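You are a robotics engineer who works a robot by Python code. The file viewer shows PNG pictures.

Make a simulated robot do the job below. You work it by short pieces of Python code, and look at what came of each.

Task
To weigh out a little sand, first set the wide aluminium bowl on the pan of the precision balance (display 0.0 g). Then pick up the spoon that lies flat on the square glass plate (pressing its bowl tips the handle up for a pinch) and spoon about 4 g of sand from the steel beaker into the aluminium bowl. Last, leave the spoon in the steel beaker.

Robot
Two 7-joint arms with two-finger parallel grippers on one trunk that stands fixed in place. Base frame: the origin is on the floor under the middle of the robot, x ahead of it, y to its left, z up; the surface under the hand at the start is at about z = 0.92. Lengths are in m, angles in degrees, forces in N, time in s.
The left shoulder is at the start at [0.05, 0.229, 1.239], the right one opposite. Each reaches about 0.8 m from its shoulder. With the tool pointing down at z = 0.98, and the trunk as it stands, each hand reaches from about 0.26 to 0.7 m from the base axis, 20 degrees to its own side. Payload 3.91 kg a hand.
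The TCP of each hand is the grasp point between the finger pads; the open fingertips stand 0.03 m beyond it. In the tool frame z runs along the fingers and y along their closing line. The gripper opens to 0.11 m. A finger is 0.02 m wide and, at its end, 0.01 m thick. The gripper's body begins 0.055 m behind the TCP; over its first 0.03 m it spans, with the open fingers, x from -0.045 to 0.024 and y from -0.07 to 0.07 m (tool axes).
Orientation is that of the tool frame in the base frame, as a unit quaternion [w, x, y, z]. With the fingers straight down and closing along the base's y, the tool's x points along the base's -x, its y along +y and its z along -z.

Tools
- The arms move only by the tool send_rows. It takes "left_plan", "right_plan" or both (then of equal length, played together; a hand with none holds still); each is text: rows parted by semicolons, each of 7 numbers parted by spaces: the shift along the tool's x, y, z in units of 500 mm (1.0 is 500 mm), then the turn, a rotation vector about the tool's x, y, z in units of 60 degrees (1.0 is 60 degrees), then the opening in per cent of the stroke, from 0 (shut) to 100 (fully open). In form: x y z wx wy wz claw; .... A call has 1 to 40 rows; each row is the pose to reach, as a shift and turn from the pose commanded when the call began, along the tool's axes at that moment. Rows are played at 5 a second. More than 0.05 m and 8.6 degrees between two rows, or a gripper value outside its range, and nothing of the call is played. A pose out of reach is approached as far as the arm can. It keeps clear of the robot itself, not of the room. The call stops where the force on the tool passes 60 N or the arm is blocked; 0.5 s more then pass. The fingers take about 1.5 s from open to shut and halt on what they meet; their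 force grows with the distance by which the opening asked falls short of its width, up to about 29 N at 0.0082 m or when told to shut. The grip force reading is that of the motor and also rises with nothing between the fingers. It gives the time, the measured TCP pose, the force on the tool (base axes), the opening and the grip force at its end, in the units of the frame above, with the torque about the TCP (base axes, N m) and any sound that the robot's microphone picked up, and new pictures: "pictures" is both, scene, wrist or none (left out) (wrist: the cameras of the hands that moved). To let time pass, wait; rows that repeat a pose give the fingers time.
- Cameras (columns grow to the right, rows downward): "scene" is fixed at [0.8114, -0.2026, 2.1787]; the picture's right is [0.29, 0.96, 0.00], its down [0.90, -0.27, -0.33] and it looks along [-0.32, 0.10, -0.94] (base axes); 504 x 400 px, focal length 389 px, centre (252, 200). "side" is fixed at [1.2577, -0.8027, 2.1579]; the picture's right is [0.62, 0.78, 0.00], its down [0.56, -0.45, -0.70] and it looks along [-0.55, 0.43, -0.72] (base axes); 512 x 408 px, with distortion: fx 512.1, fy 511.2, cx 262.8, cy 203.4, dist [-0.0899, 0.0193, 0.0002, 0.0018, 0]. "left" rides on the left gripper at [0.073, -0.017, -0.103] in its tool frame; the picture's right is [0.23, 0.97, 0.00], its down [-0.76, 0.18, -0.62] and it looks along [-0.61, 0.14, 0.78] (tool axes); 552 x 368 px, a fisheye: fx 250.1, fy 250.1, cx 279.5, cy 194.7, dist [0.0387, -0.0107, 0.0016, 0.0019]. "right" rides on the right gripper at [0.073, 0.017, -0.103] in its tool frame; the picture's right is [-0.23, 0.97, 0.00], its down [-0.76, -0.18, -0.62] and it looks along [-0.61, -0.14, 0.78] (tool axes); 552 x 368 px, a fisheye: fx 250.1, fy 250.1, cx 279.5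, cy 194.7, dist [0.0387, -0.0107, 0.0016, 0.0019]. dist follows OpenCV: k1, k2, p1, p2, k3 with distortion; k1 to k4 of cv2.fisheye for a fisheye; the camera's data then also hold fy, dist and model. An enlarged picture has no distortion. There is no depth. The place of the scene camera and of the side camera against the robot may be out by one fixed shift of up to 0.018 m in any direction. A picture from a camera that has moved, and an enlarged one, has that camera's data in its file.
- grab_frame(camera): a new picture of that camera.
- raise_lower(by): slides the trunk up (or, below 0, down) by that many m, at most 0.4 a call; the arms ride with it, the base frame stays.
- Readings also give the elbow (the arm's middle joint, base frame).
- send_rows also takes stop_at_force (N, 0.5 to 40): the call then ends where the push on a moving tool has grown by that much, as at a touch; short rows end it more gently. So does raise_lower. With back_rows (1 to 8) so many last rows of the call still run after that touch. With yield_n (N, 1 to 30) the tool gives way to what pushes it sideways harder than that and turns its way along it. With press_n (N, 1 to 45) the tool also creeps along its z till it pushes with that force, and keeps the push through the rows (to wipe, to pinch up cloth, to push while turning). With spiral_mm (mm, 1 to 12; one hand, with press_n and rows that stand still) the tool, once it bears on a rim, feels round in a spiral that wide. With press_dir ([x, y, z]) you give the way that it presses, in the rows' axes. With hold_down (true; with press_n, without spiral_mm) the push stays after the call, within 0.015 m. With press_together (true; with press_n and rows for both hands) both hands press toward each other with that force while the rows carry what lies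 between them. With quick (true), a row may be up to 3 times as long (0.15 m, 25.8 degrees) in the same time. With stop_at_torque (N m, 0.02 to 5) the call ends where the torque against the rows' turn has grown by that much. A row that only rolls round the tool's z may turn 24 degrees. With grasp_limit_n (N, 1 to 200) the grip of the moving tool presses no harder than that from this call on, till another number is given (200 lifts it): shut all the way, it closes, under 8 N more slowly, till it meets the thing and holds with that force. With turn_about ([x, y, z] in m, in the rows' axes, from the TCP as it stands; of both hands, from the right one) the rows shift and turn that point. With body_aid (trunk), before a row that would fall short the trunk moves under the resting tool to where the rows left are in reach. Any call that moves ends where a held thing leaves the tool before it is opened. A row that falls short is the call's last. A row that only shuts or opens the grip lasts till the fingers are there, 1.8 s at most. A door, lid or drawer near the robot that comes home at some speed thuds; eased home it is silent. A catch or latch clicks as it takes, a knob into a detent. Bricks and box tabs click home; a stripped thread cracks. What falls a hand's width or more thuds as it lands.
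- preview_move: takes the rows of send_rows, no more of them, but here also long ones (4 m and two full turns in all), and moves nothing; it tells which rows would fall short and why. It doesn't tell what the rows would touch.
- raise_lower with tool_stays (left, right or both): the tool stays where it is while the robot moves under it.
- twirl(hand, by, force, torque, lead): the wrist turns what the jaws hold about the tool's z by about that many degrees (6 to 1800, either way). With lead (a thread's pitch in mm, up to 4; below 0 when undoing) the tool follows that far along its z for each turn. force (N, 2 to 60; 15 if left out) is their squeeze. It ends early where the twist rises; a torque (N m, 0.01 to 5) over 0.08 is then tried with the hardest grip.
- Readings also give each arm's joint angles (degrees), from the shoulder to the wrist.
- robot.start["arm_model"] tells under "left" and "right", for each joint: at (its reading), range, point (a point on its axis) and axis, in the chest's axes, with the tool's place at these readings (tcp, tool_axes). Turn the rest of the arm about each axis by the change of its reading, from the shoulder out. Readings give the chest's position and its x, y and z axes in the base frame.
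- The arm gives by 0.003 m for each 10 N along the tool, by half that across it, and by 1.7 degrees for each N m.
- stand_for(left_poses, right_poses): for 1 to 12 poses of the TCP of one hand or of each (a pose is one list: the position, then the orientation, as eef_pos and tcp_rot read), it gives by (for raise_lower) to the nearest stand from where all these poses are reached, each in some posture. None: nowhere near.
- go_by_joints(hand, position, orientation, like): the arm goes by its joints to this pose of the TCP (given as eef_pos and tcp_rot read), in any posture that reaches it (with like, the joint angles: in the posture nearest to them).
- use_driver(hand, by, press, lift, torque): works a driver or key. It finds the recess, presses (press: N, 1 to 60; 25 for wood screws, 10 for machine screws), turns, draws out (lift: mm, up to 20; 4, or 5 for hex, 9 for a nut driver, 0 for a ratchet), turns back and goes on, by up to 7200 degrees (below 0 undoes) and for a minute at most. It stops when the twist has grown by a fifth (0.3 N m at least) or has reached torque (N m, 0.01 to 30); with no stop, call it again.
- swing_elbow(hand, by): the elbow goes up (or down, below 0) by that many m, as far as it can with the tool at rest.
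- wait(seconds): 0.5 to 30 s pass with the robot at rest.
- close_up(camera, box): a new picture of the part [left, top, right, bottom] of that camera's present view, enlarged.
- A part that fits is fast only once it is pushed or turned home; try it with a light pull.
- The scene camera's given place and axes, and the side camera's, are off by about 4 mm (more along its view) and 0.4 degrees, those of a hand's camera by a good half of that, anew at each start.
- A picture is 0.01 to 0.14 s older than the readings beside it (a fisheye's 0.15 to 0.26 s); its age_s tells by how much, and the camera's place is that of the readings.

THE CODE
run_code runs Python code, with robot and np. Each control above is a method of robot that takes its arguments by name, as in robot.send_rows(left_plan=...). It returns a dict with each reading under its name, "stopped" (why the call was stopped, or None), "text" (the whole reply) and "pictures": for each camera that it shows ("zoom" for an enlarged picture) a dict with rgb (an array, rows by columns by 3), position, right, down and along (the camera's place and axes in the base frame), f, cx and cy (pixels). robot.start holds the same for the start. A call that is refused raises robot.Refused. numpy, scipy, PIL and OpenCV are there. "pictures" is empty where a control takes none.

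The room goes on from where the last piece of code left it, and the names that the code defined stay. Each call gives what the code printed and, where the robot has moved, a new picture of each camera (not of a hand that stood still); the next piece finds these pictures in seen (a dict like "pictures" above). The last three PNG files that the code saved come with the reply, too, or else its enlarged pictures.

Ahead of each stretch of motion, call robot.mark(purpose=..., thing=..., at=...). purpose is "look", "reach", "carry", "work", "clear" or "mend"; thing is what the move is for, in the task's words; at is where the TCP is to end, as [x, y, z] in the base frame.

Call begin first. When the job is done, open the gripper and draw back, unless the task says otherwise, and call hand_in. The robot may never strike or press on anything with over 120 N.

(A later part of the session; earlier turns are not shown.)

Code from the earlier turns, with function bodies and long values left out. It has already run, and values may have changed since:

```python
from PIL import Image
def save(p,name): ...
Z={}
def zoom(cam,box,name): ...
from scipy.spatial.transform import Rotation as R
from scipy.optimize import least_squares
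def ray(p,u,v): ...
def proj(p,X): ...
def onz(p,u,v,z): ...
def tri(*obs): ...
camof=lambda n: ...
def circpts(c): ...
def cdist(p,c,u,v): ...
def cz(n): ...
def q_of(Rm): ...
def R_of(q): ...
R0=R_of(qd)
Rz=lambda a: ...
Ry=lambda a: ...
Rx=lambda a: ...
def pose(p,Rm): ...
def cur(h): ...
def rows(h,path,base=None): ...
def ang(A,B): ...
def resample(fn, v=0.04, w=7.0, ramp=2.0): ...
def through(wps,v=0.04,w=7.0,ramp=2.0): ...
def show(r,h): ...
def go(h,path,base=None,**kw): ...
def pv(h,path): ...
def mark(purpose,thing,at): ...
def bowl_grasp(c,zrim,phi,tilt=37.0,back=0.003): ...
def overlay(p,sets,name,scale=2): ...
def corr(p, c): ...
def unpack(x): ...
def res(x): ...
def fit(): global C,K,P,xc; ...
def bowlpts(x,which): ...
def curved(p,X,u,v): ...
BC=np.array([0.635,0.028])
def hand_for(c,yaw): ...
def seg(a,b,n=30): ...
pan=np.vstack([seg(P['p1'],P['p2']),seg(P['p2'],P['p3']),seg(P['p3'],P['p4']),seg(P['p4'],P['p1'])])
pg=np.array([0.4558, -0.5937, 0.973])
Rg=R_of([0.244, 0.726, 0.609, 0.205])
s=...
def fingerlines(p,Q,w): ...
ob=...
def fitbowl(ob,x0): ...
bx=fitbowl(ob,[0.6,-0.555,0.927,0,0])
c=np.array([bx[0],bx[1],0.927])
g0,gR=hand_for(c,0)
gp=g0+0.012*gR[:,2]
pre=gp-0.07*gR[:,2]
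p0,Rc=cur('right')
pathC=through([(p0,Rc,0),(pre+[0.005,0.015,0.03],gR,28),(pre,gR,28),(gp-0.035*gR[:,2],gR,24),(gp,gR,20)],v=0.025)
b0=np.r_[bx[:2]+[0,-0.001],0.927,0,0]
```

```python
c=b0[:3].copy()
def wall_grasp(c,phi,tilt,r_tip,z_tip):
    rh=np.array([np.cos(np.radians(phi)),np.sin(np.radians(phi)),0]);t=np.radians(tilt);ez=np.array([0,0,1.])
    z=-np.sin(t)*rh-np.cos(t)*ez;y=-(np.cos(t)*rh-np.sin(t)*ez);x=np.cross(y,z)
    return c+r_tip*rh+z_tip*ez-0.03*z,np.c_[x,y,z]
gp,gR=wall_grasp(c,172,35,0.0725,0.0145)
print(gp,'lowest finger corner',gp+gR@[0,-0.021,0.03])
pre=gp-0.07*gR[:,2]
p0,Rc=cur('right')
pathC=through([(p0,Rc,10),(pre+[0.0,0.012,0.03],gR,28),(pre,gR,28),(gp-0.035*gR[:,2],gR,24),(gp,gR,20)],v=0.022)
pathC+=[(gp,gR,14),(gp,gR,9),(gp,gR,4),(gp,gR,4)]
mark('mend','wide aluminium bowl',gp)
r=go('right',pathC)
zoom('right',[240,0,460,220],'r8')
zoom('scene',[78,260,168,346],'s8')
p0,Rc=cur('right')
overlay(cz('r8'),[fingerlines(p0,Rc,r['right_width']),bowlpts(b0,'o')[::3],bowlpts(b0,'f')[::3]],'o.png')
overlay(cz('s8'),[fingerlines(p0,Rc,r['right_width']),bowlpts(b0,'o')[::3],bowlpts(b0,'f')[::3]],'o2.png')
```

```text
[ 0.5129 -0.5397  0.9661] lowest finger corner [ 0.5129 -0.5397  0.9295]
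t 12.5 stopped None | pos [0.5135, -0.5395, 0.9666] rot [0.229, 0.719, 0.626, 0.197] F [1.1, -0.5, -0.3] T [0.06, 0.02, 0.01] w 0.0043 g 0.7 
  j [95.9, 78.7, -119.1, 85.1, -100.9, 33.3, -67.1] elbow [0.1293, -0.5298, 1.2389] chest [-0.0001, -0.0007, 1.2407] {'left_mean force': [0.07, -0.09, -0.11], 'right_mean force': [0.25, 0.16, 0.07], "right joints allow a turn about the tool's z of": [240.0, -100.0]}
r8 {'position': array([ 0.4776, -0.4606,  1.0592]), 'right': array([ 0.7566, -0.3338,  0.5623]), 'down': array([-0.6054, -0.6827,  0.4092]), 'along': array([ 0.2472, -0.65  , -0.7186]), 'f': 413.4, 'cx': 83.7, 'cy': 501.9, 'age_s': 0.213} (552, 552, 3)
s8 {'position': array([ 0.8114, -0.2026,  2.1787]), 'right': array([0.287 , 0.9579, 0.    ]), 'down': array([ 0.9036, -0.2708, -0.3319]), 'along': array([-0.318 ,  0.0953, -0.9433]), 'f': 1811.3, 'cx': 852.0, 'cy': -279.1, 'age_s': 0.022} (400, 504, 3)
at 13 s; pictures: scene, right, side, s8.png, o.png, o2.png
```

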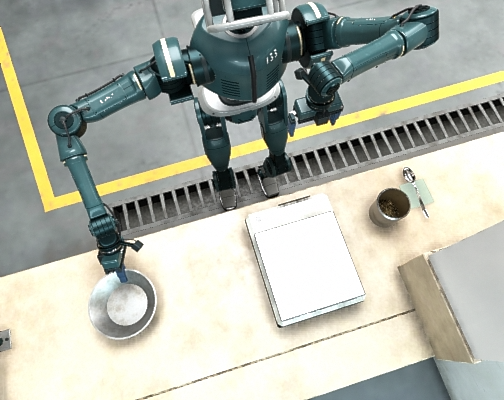

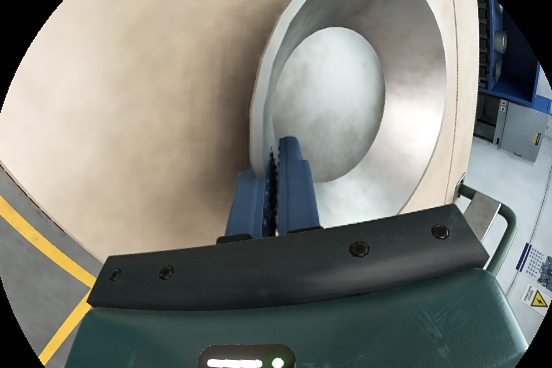

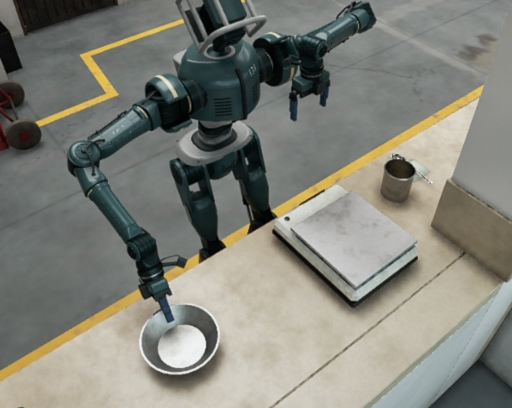

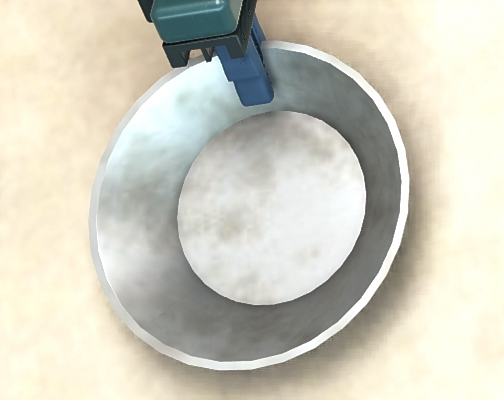

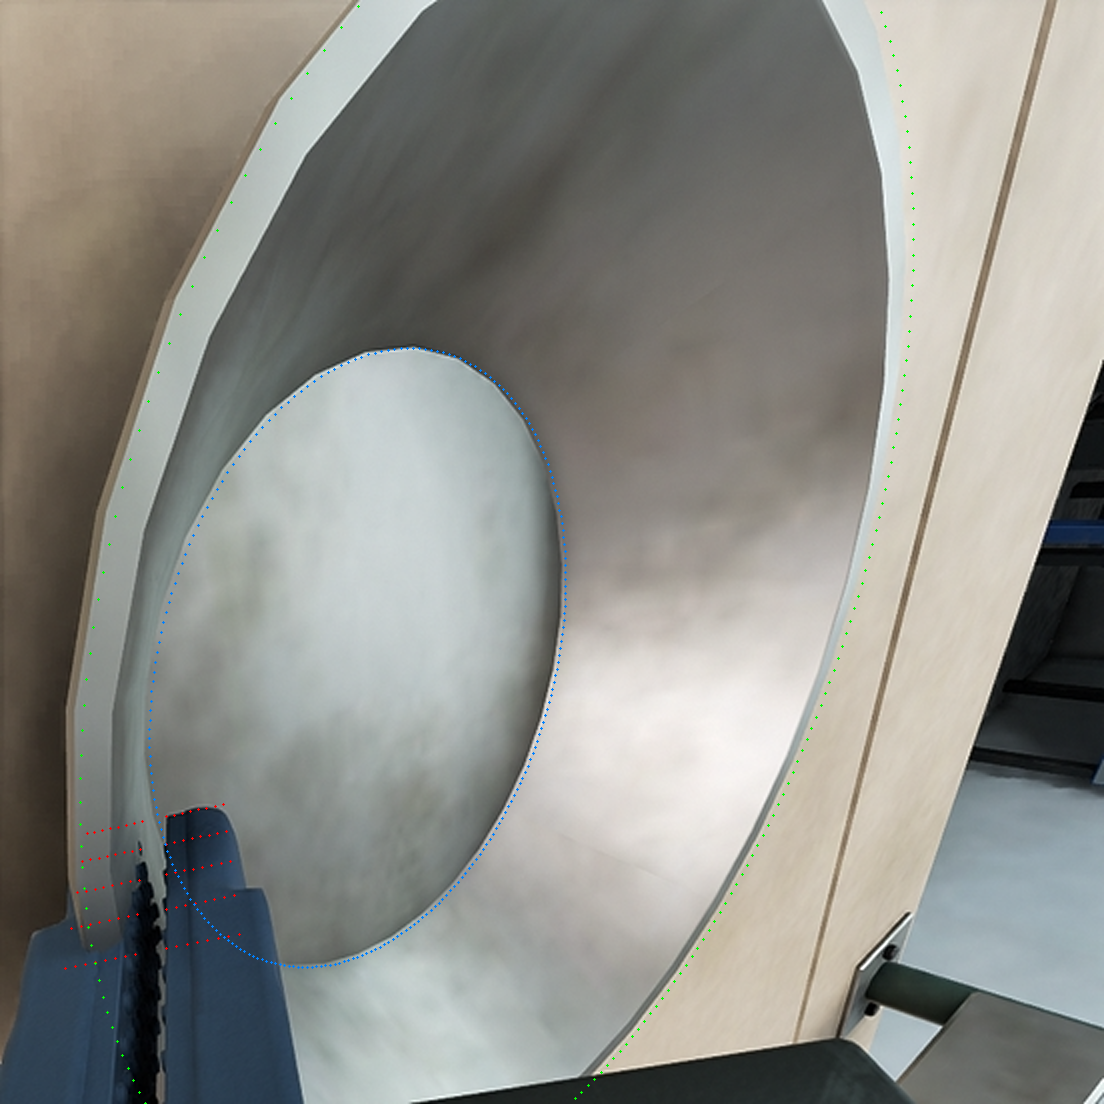

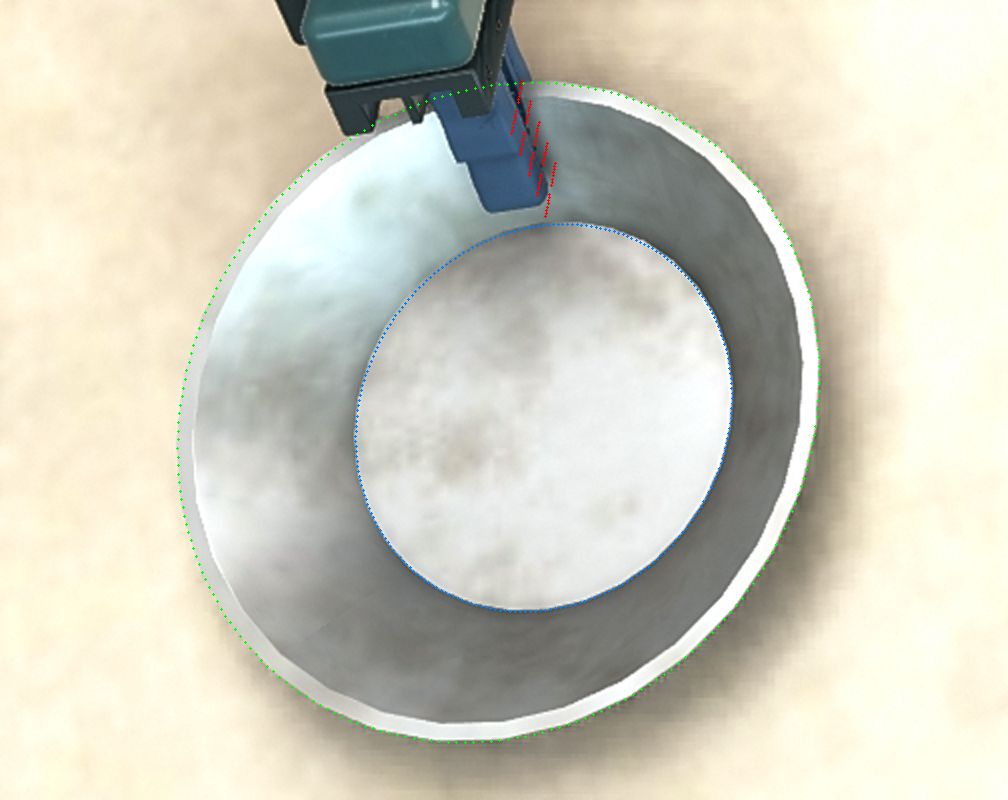

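```python
p0,Rc=cur('right')
mark('carry','wide aluminium bowl',[0.548,0.011,1.064])
path=[(p0,Rc,0),(p0,Rc,0)]+through([(p0,Rc,0),(p0+[0,0.002,0.02],Rc,0)],v=0.007)
r=go('right',path,grasp_limit_n=20)
zoom('right',[240,0,460,220],'r9')
zoom('scene',[78,260,168,346],'s9')
p1,R1=cur('right')
hb=p0-c;hR=Rc.copy()
def inhand(w):
    p1,R1=cur('right');Qn=R1@hR.T;cn=p1-Qn@hb
    return bowlpts(np.zeros(5),w)[::3]@Qn.T+cn
overlay(cz('r9'),[fingerlines(p1,R1,r['right_width']),inhand('o'),inhand('f')],'o.png')
overlay(cz('s9'),[fingerlines(p1,R1,r['right_width']),inhand('o'),inhand('f')],'o2.png')
```

```text
t 14.8 stopped None | pos [0.5133, -0.5373, 0.9864] rot [0.227, 0.72, 0.626, 0.197] F [-0.7, -0.4, -2.1] T [0.04, 0.1, -0.03] w 0.0027 g 18.0 
  j [98.8, 79.7, -118.7, 86.5, -100.5, 36.7, -67.9] elbow [0.1204, -0.5311, 1.2439] chest [-0.0002, -0.0004, 1.2424] {"right joints allow a turn about the tool's z of": [240.0, -100.0]}
r9 {'position': array([ 0.4778, -0.4597,  1.0806]), 'right': array([ 0.7591, -0.3349,  0.5583]), 'down': array([-0.6031, -0.6846,  0.4094]), 'along': array([ 0.2451, -0.6474, -0.7216]), 'f': 413.4, 'cx': 83.7, 'cy': 501.9, 'age_s': 0.221} (552, 552, 3)
s9 {'position': array([ 0.8114, -0.2026,  2.1787]), 'right': array([0.287 , 0.9579, 0.    ]), 'down': array([ 0.9036, -0.2708, -0.3319]), 'along': array([-0.318 ,  0.0953, -0.9433]), 'f': 1811.3, 'cx': 852.0, 'cy': -279.1, 'age_s': 0.03} (400, 504, 3)
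at 15 s; pictures: scene, right, side, s9.png, o.png, o2.png
```

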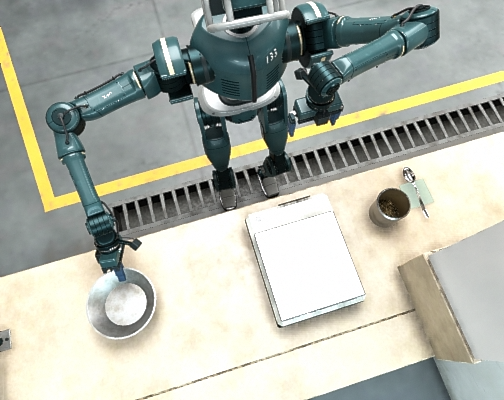

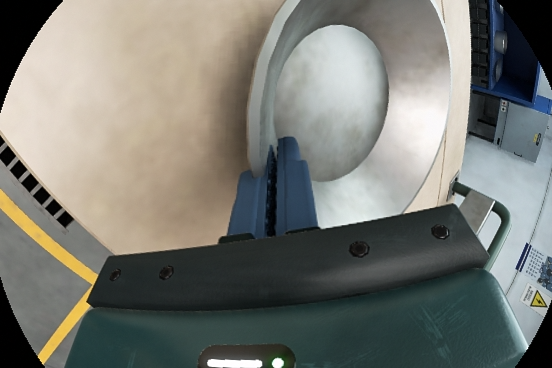

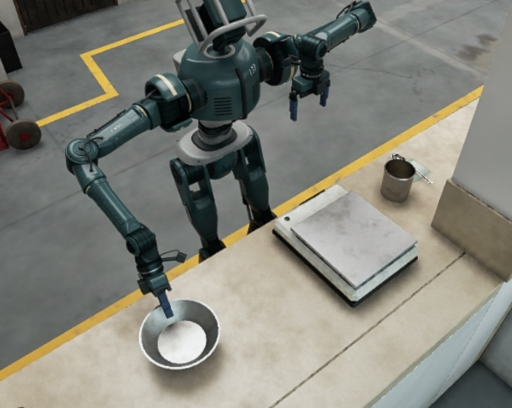

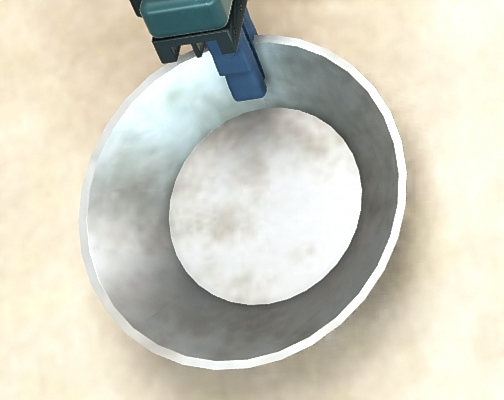

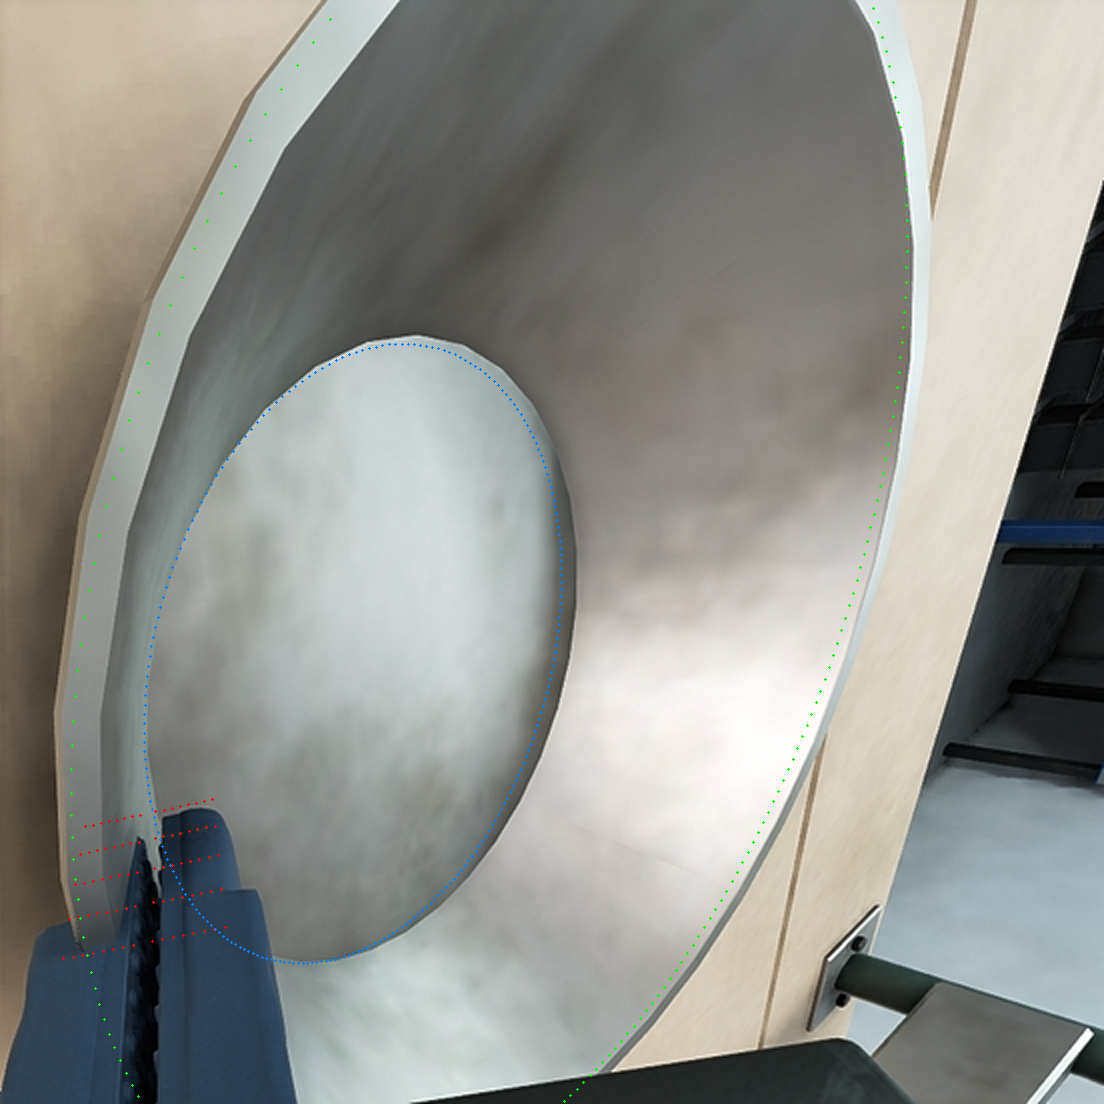

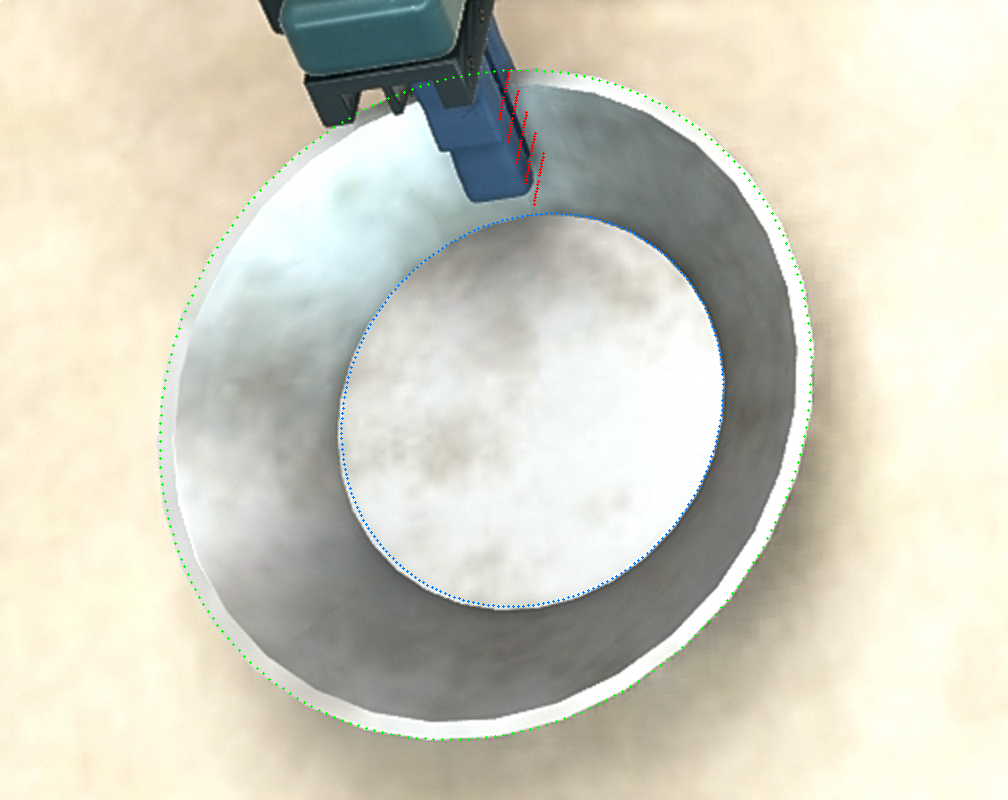

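```python
zoom('right',[240,0,460,220],'r9')
p1,R1=cur('right')
path=through([(p1,R1,0),(p1+[0.002,0.06,0.005],Rz(1.5)@R1,0),(p1+[0.004,0.13,0.025],Rz(3)@R1,0)],v=0.018)
r=go('right',path)
zoom('right',[240,0,460,220],'r10')
Image.fromarray(np.hstack([Z['r9']['rgb'],Z['r10']['rgb']]).astype(np.uint8)).save('o.png')
```

```text
r9 {'position': array([ 0.4778, -0.4597,  1.0806]), 'right': array([ 0.7591, -0.3349,  0.5583]), 'down': array([-0.6031, -0.6846,  0.4094]), 'along': array([ 0.2451, -0.6474, -0.7216]), 'f': 413.4, 'cx': 83.7, 'cy': 501.9, 'age_s': 0.221} (552, 552, 3)
t 17.1 stopped None | pos [0.5174, -0.4072, 1.0111] rot [0.223, 0.703, 0.644, 0.204] F [-0.1, 0.3, -1.4] T [0.04, 0.15, 0.01] w 0.0027 g 17.8 
  j [102.3, 74.5, -118.5, 105.0, -118.4, 46.5, -40.7] elbow [0.1498, -0.5244, 1.2559] chest [0.0006, 0.0004, 1.2426] {"right joints allow a turn about the tool's z of": [210.0, -130.0]}
r10 {'position': array([ 0.4779, -0.3303,  1.1033]), 'right': array([ 0.7717, -0.2972,  0.5622]), 'down': array([-0.5715, -0.7121,  0.4078]), 'along': array([ 0.2792, -0.636 , -0.7194]), 'f': 413.4, 'cx': 83.7, 'cy': 501.9, 'age_s': 0.229} (552, 552, 3)
at 17 s; pictures: scene, right, side, r9.png, r10.png, o.png
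```

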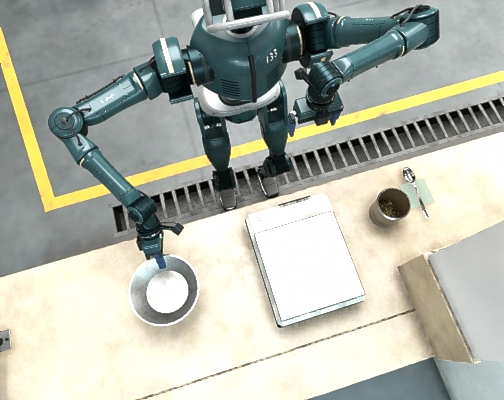

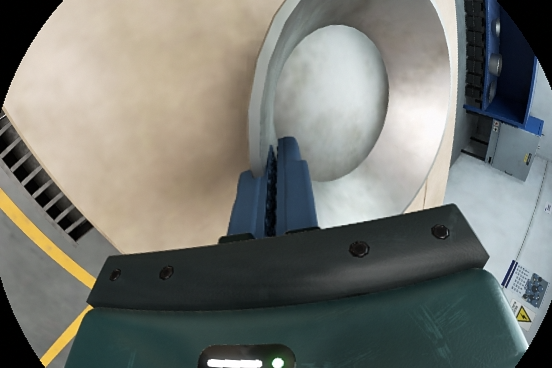

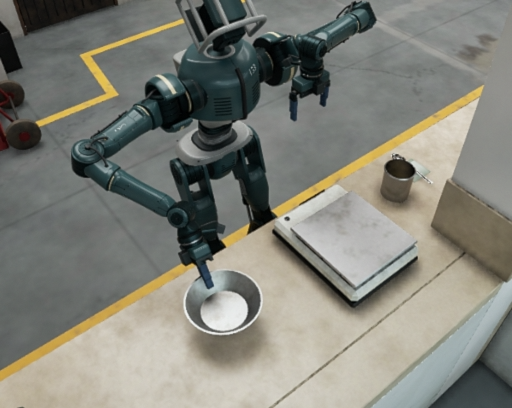

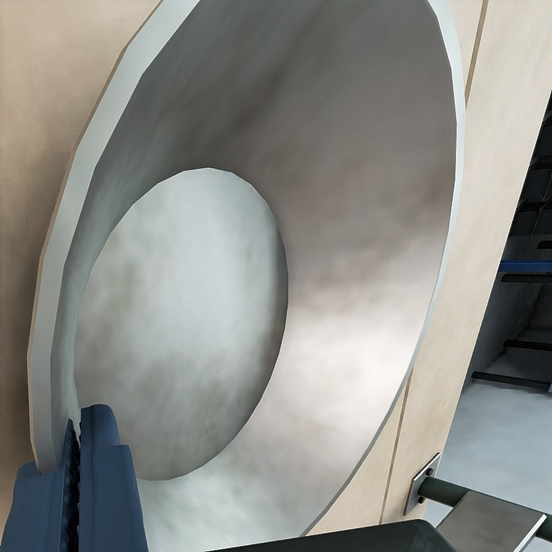

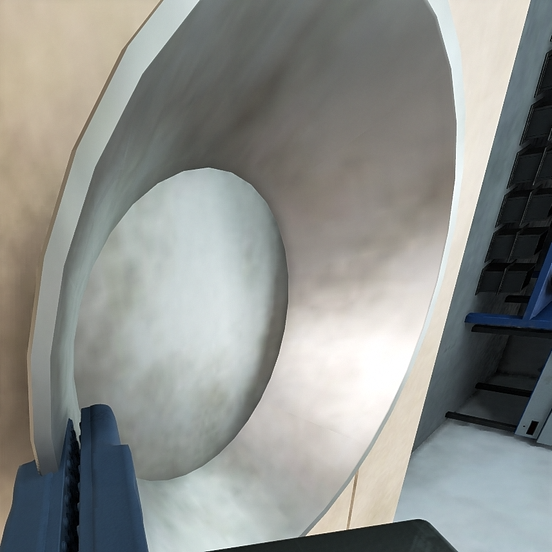

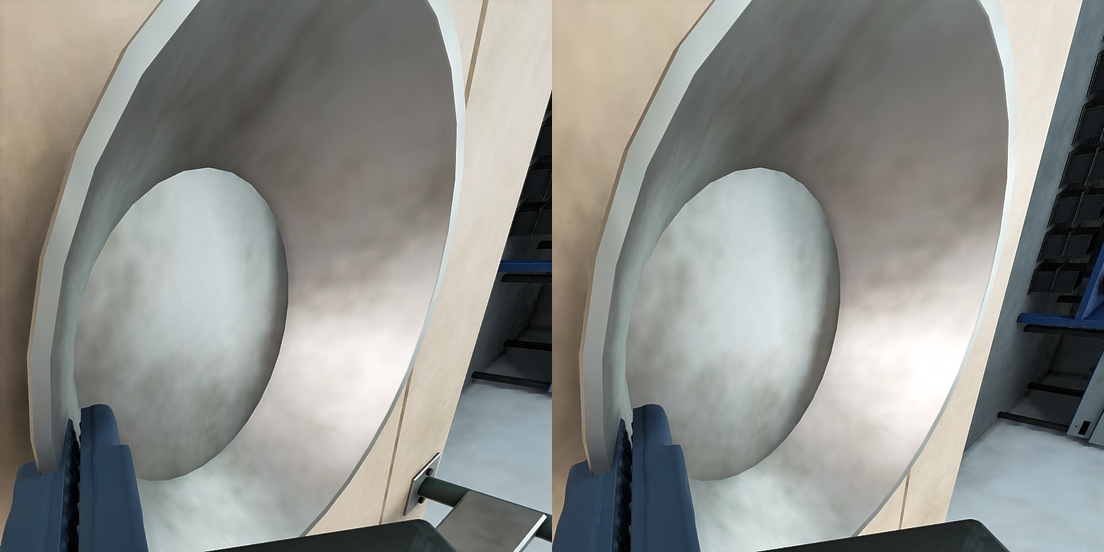

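```python
ob=[('r10','o',[(163,0),(126,50),(77,150),(43,258),(32,355),(466,170),(460,50),(452,0),(438,290),(413,375),(340,495)]),
('r10','f',[(208,167.5),(288.5,285),(159,185),(104,248),(272,375),(155,480),(253,187)])]
p1,R1=cur('right');Qn=R1@hR.T;cn=p1-Qn@hb;print(cn)
bx=fitbowl(ob,[*cn,0,0])
Qb=R.from_rotvec([bx[3],bx[4],0]).as_matrix()
hb=Qb.T@(p1-bx[:3]);hR=Qb.T@R1;print(hb)
pp,pR=hand_for([*BC,1.024],17)
w1=hand_for([0.61,-0.32,1.045],3);w2=hand_for([0.62,-0.2,1.07],8);w3=hand_for([0.632,-0.02,1.062],16);w4=hand_for([*BC,1.037],17)
pathB=through([(p1,R1,0),(*w1,0),(*w2,0),(*w3,0),(*w4,0)],v=0.026,ramp=3)
pv('right',pathB)
mark('carry','wide aluminium bowl',pp)
r=go('right',pathB)
Z['rB']=robot.grab_frame(camera='right')['pictures']['right']
overlay(cz('rB'),[inhand('o'),inhand('f'),pan],'o.png')
zoom('side',[260,160,430,300],'d10')
```

```text
[ 0.6062 -0.4152  0.9715]
[ 0.6077 -0.4141  0.9717 -0.0155 -0.0305] [-0.8864 -1.7454] [-0.9  0.9  0.2  1.3 -1.1  1.4 -2.   1.9 -3.1  2.4 -0.5  0.7 -0.7 -1.  -0.9 -0.  -0.4 -0.6]
[-0.089   0.0063  0.0422]
every row is in reach
t 21.8 stopped None | pos [0.5457, 0.0063, 1.0784] rot [0.176, 0.604, 0.743, 0.227] F [-0.6, -0.3, -0.8] T [-0.06, 0.17, 0.04] w 0.0027 g 17.8 
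  j [103.8, 15.4, -107.6, 93.4, -110.2, 62.5, -15.2] elbow [0.3453, -0.2911, 1.307] chest [0.0013, 0.0001, 1.2398] {"right joints allow a turn about the tool's z of": [230.0, -160.0]}
d10 {'position': array([ 1.2577, -0.8027,  2.1579]), 'right': array([0.6201, 0.7845, 0.    ]), 'down': array([ 0.5632, -0.4451, -0.6962]), 'along': array([-0.5462,  0.4317, -0.7178]), 'f': 1479.7, 'cx': 15.8, 'cy': 126.8, 'age_s': 0.029} (410, 512, 3)
at 22 s; pictures: scene, right, side, o.png, d10.png
```

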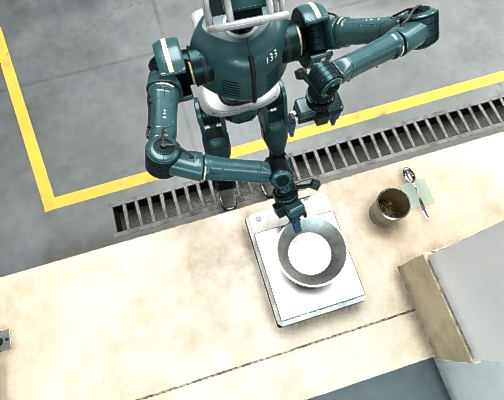

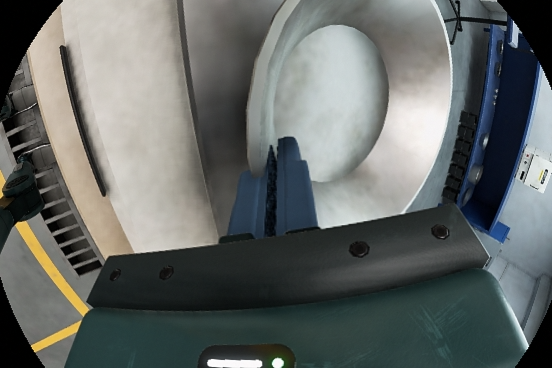

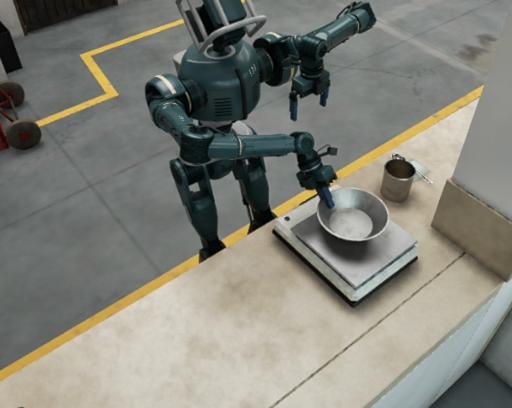

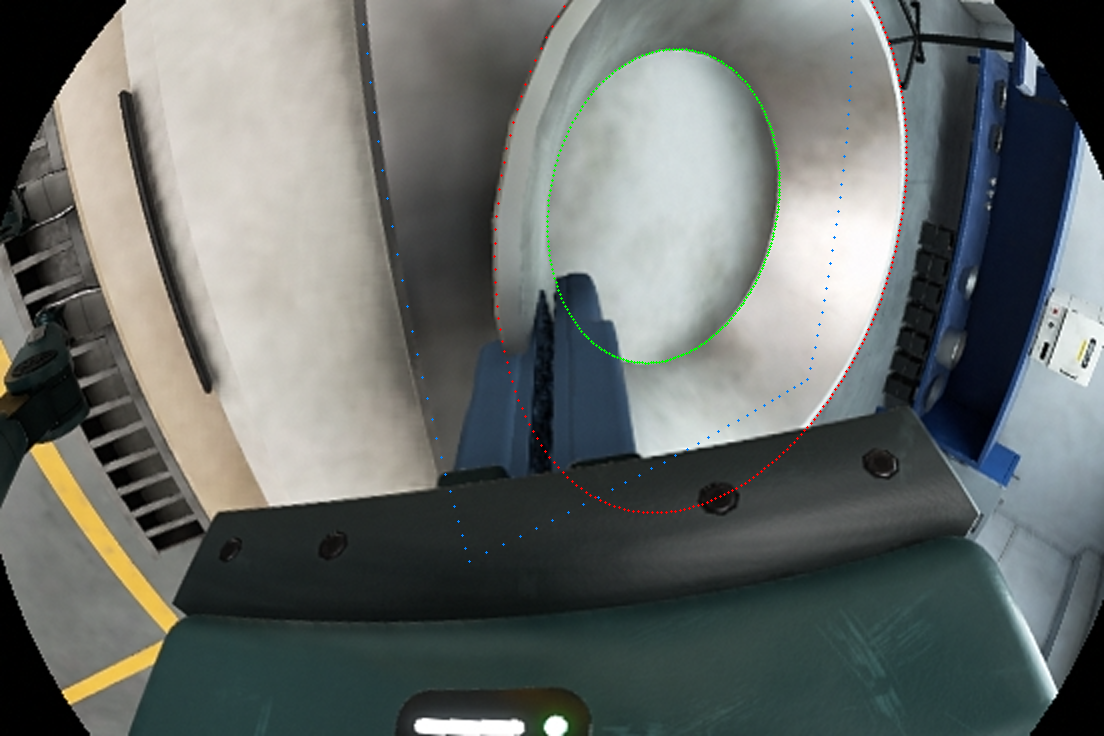

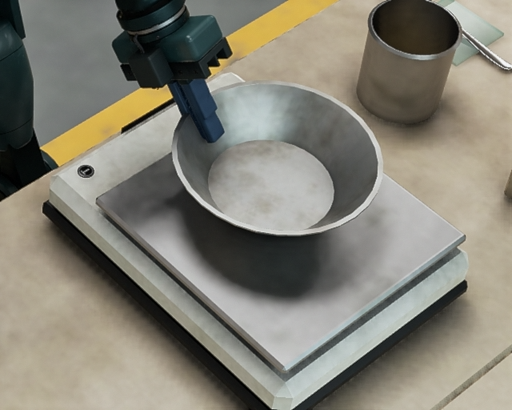

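```python
p1,R1=cur('right')
dz=np.cumsum([0.003,0.003]+[0.002]*9)
r=go('right',[(p1-[0,0,d],R1,0) for d in dz],stop_at_force=2.5)
zoom('left',[180,110,270,150],'disp')
```

```text
t 24.1 stopped stopped in row 9 (right hand): the force on the tool changed by as much as was asked; the commanded pose now lies on the row's line, as far along as the tool got | pos [0.5476, 0.0075, 1.0628] rot [0.179, 0.604, 0.742, 0.229] F [-0.6, -0.8, -0.8] T [-0.04, -0.03, -0.04] w 0.0027 g 17.7 
  j [102.2, 14.9, -108.5, 93.0, -112.3, 61.5, -14.1] elbow [0.3496, -0.2923, 1.2984] chest [0.001, 0.0001, 1.2398] {"right joints allow a turn about the tool's z of": [220.0, -160.0], 'stopped in row 9 (right hand)': "the force on the tool changed by as much as was asked; the commanded pose now lies on the row's line, as far along as the tool got"}
disp {'position': array([0.261 , 0.0959, 1.3544]), 'right': array([-0.2276,  0.9738, -0.0006]), 'down': array([0.7613, 0.1784, 0.6234]), 'along': array([ 0.6072,  0.1414, -0.7818]), 'f': 1398.1, 'cx': 605.7, 'cy': 659.7, 'age_s': 0.214} (552, 552, 3)
at 24 s; pictures: scene, right, side, disp.png
```

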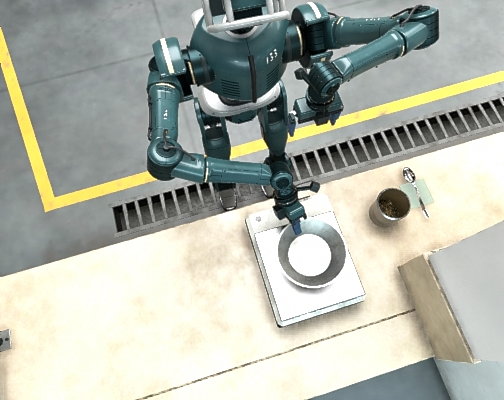

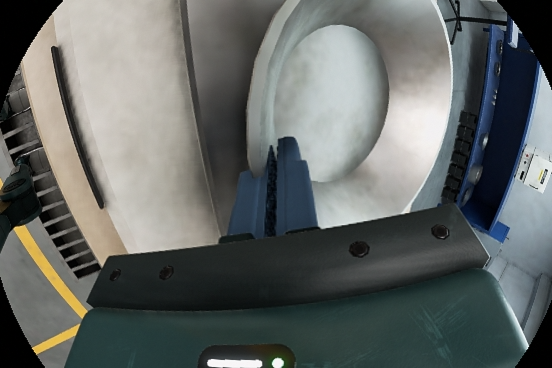

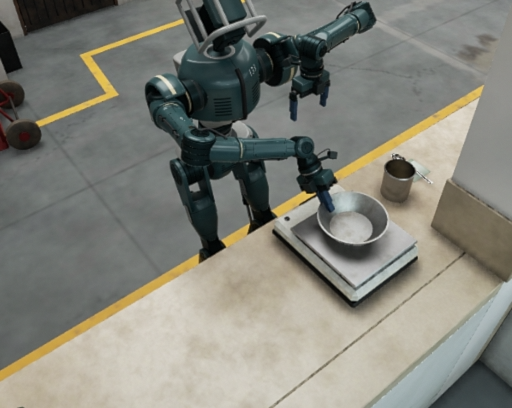

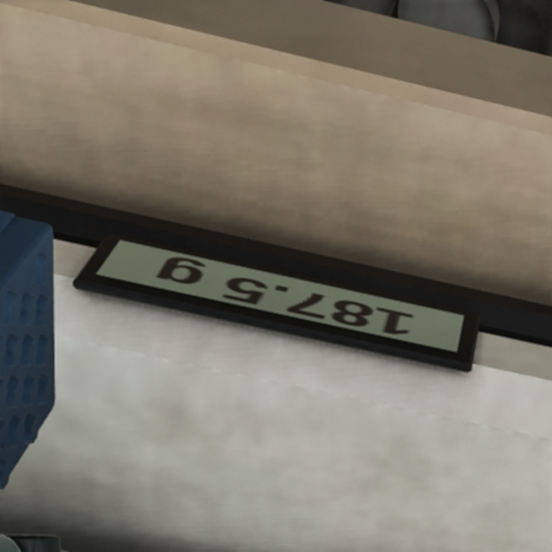

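```python
p1,R1=cur('right')
def camat(h,p,Q):
    p0,Rc=np.array(robot.start[h+'_eef_pos']),R_of(robot.start[h+'_tcp_rot']);c=dict(robot.start['pictures'][h]);T=Q@Rc.T
    c['position']=p+T@(c['position']-p0)
    for k in('right','down','along'):c[k]=T@c[k]
    return c
Rv=Rz(56)@R.from_rotvec(R1[:,0]*np.radians(-8)).as_matrix()@R1;pvw=np.array([0.365,-0.10,1.13])
print(Rv[:,2],camat('right',pvw,Rv)['position'])
print(proj(camat('right',pvw,Rv),[[0.44,-0.01,0.965],[0.44,0.1,0.965],[0.56,0.33,1.05],[0.635,0.03,1.04],[0.43,0.465,0.935],[0.43,0.465,1.1]]))
up=p1-0.075*R1[:,2]
pathD=[(p1,R1,10),(p1,R1,17),(p1,R1,17)]+through([(p1,R1,17),(p1-0.04*R1[:,2],R1,20),(up,R1,20),(np.array([0.44,-0.04,1.145]),Rz(22)@R1,20),(pvw,Rv,20)],v=0.03)
t=robot.preview_move(right_plan=rows('right',pathD))['text'];print(t)
if 'every row' in t:
    mark('clear','wide aluminium bowl',pvw)
    r=go('right',pathD)
    zoom('left',[180,110,270,150],'disp')
```

```text
[ 0.2431  0.6205 -0.7455] [ 0.2756 -0.1258  1.2192]
[[266.8641 119.988 ]
 [313.3583  66.9621]
 [429.6293  55.1108]
 [369.6131 192.8659]
 [385.0387 -21.6548]
 [456.3052 -26.8864]]
every row is in reach
t 28.2 stopped None | pos [0.3653, -0.0996, 1.1337] rot [0.06, 0.181, 0.917, 0.351] F [1.1, -0.2, -0.3] T [-0.02, -0.03, 0.03] w 0.0217 g 0.1 
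  j [104.7, 62.8, -97.9, 134.6, -83.7, 47.4, -85.6] elbow [0.2046, -0.4974, 1.2777] chest [0.0011, 0.0001, 1.2393] {"right joints allow a turn about the tool's z of": [260.0, -80.0]}
disp {'position': array([0.2611, 0.0958, 1.3544]), 'right': array([-0.2277,  0.9738, -0.0008]), 'down': array([0.7612, 0.1785, 0.6234]), 'along': array([ 0.6072,  0.1413, -0.7819]), 'f': 1398.1, 'cx': 605.7, 'cy': 659.7, 'age_s': 0.195} (552, 552, 3)
at 28 s; pictures: scene, right, side, disp.png
```

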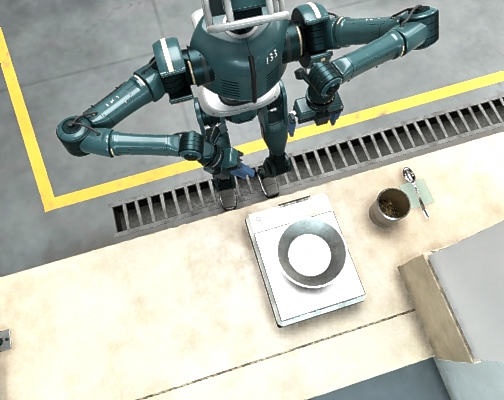

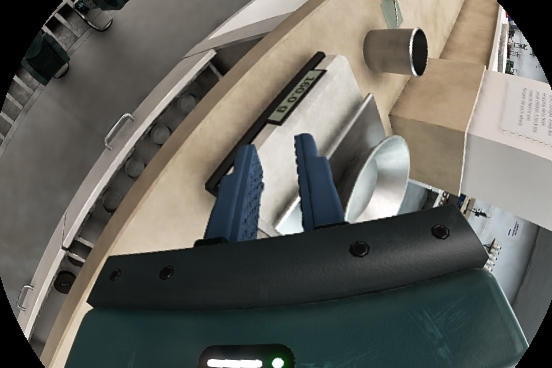

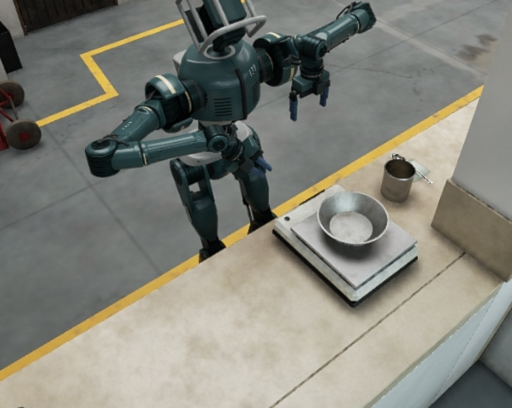

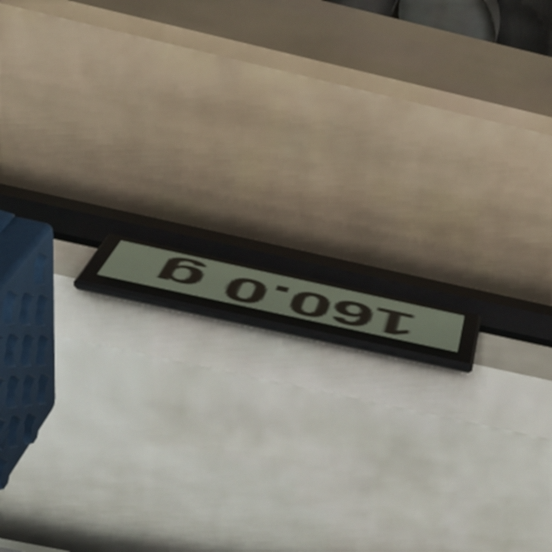

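```python
zoom('right',[352,0,440,85],'r11')
zoom('right',[490,60,552,160],'rn')
zoom('scene',[394,162,436,224],'s11')
p0,Rc=cur('left')
for x in (0.59,0.60):
  for tilt in (0,3,5,7,9):
    Rm=Ry(-tilt)@R0
    p=np.array([x,0.463,0.925])-0.03*Rm[:,2]
    print(x,tilt,robot.preview_move(left_plan=rows('left',[(p+[0,0,0.1],Rm,30),(p,Rm,30)]))['text'])
```

```text
r11 {'position': array([ 0.2778, -0.1257,  1.2219]), 'right': array([0.4922, 0.5865, 0.6432]), 'down': array([ 0.5066, -0.794 ,  0.3362]), 'along': array([ 0.7078,  0.1604, -0.6879]), 'f': 823.4, 'cx': -244.2, 'cy': 945.8, 'age_s': 0.243} (552, 552, 3)
rn {'position': array([ 0.2778, -0.1257,  1.2219]), 'right': array([0.4922, 0.5865, 0.6432]), 'down': array([ 0.5066, -0.794 ,  0.3362]), 'along': array([ 0.7078,  0.1604, -0.6879]), 'f': 280.9, 'cx': -50.5, 'cy': 602.2, 'age_s': 0.243} (552, 552, 3)
s11 {'position': array([ 0.8114, -0.2026,  2.1787]), 'right': array([0.287 , 0.9579, 0.    ]), 'down': array([ 0.9036, -0.2708, -0.3319]), 'along': array([-0.318 ,  0.0953, -0.9433]), 'f': 2512.5, 'cx': -799.6, 'cy': 245.2, 'age_s': 0.019} (400, 504, 3)
0.59 0 left hand would fall short: row 1, 2 (row 1: joint 7 at its end (1 is at the shoulder); short by 0.042 m and 0.0 degrees; another posture of the arm reaches the last pose; with body_aid the robot looks for a place from which the rows are in reach)
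0.59 3 left hand would fall short: row 1, 2 (row 1: joint 7 at its end (1 is at the shoulder); short by 0.033 m and 0.0 degrees; another posture of the arm reaches the last pose; with body_aid the robot looks for a place from which the rows are in reach)
0.59 5 left hand would fall short: row 1, 2 (row 1: joint 7 at its end (1 is at the shoulder); short by 0.029 m and 0.0 degrees; another posture of the arm reaches the last pose; with body_aid the robot looks for a place from which the rows are in reach)
0.59 7 left hand would fall short: row 1, 2 (row 1: joint 7 at its end (1 is at the shoulder); short by 0.022 m and 0.0 degrees; another posture of the arm reaches the last pose; with body_aid the robot looks for a place from which the rows are in reach)
0.59 9 left hand would fall short: row 1, 2 (row 1: joint 7 at its end (1 is at the shoulder); short by 0.018 m and 0.0 degrees; another posture of the arm reaches the last pose; with body_aid the robot looks for a place from which the rows are in reach)
0.6 0 left hand would fall short: row 1, 2 (row 1: joint 7 at its end (1 is at the shoulder); short by 0.049 m and 0.0 degrees; another posture of the arm reaches the last pose; with body_aid the robot looks for a place from which the rows are in reach)
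0.6 3 left hand would fall short: row 1, 2 (row 1: joint 7 at its end (1 is at the shoulder); short by 0.041 m and 0.0 degrees; another posture of the arm reaches the last pose; with body_aid the robot looks for a place from which the rows are in reach)
0.6 5 left hand would fall short: row 1, 2 (row 1: joint 7 at its end (1 is at the shoulder); short by 0.035 m and 0.0 degrees; another posture of the arm reaches the last pose; with body_aid the robot looks for a place from which the rows are in reach)
0.6 7 left hand would fall short: row 1, 2 (row 1: joint 7 at its end (1 is at the shoulder); short by 0.03 m and 0.0 degrees; another posture of the arm reaches the last pose; with body_aid the robot looks for a place from which the rows are in reach)
0.6 9 left hand would fall short: row 1, 2 (row 1: joint 7 at its end (1 is at the shoulder); short by 0.023 m and 0.0 degrees; another posture of the arm reaches the last pose; with body_aid the robot looks for a place from which the rows are in reach)
at 28 s; pictures: scene, side, r11.png, rn.png, s11.png
```

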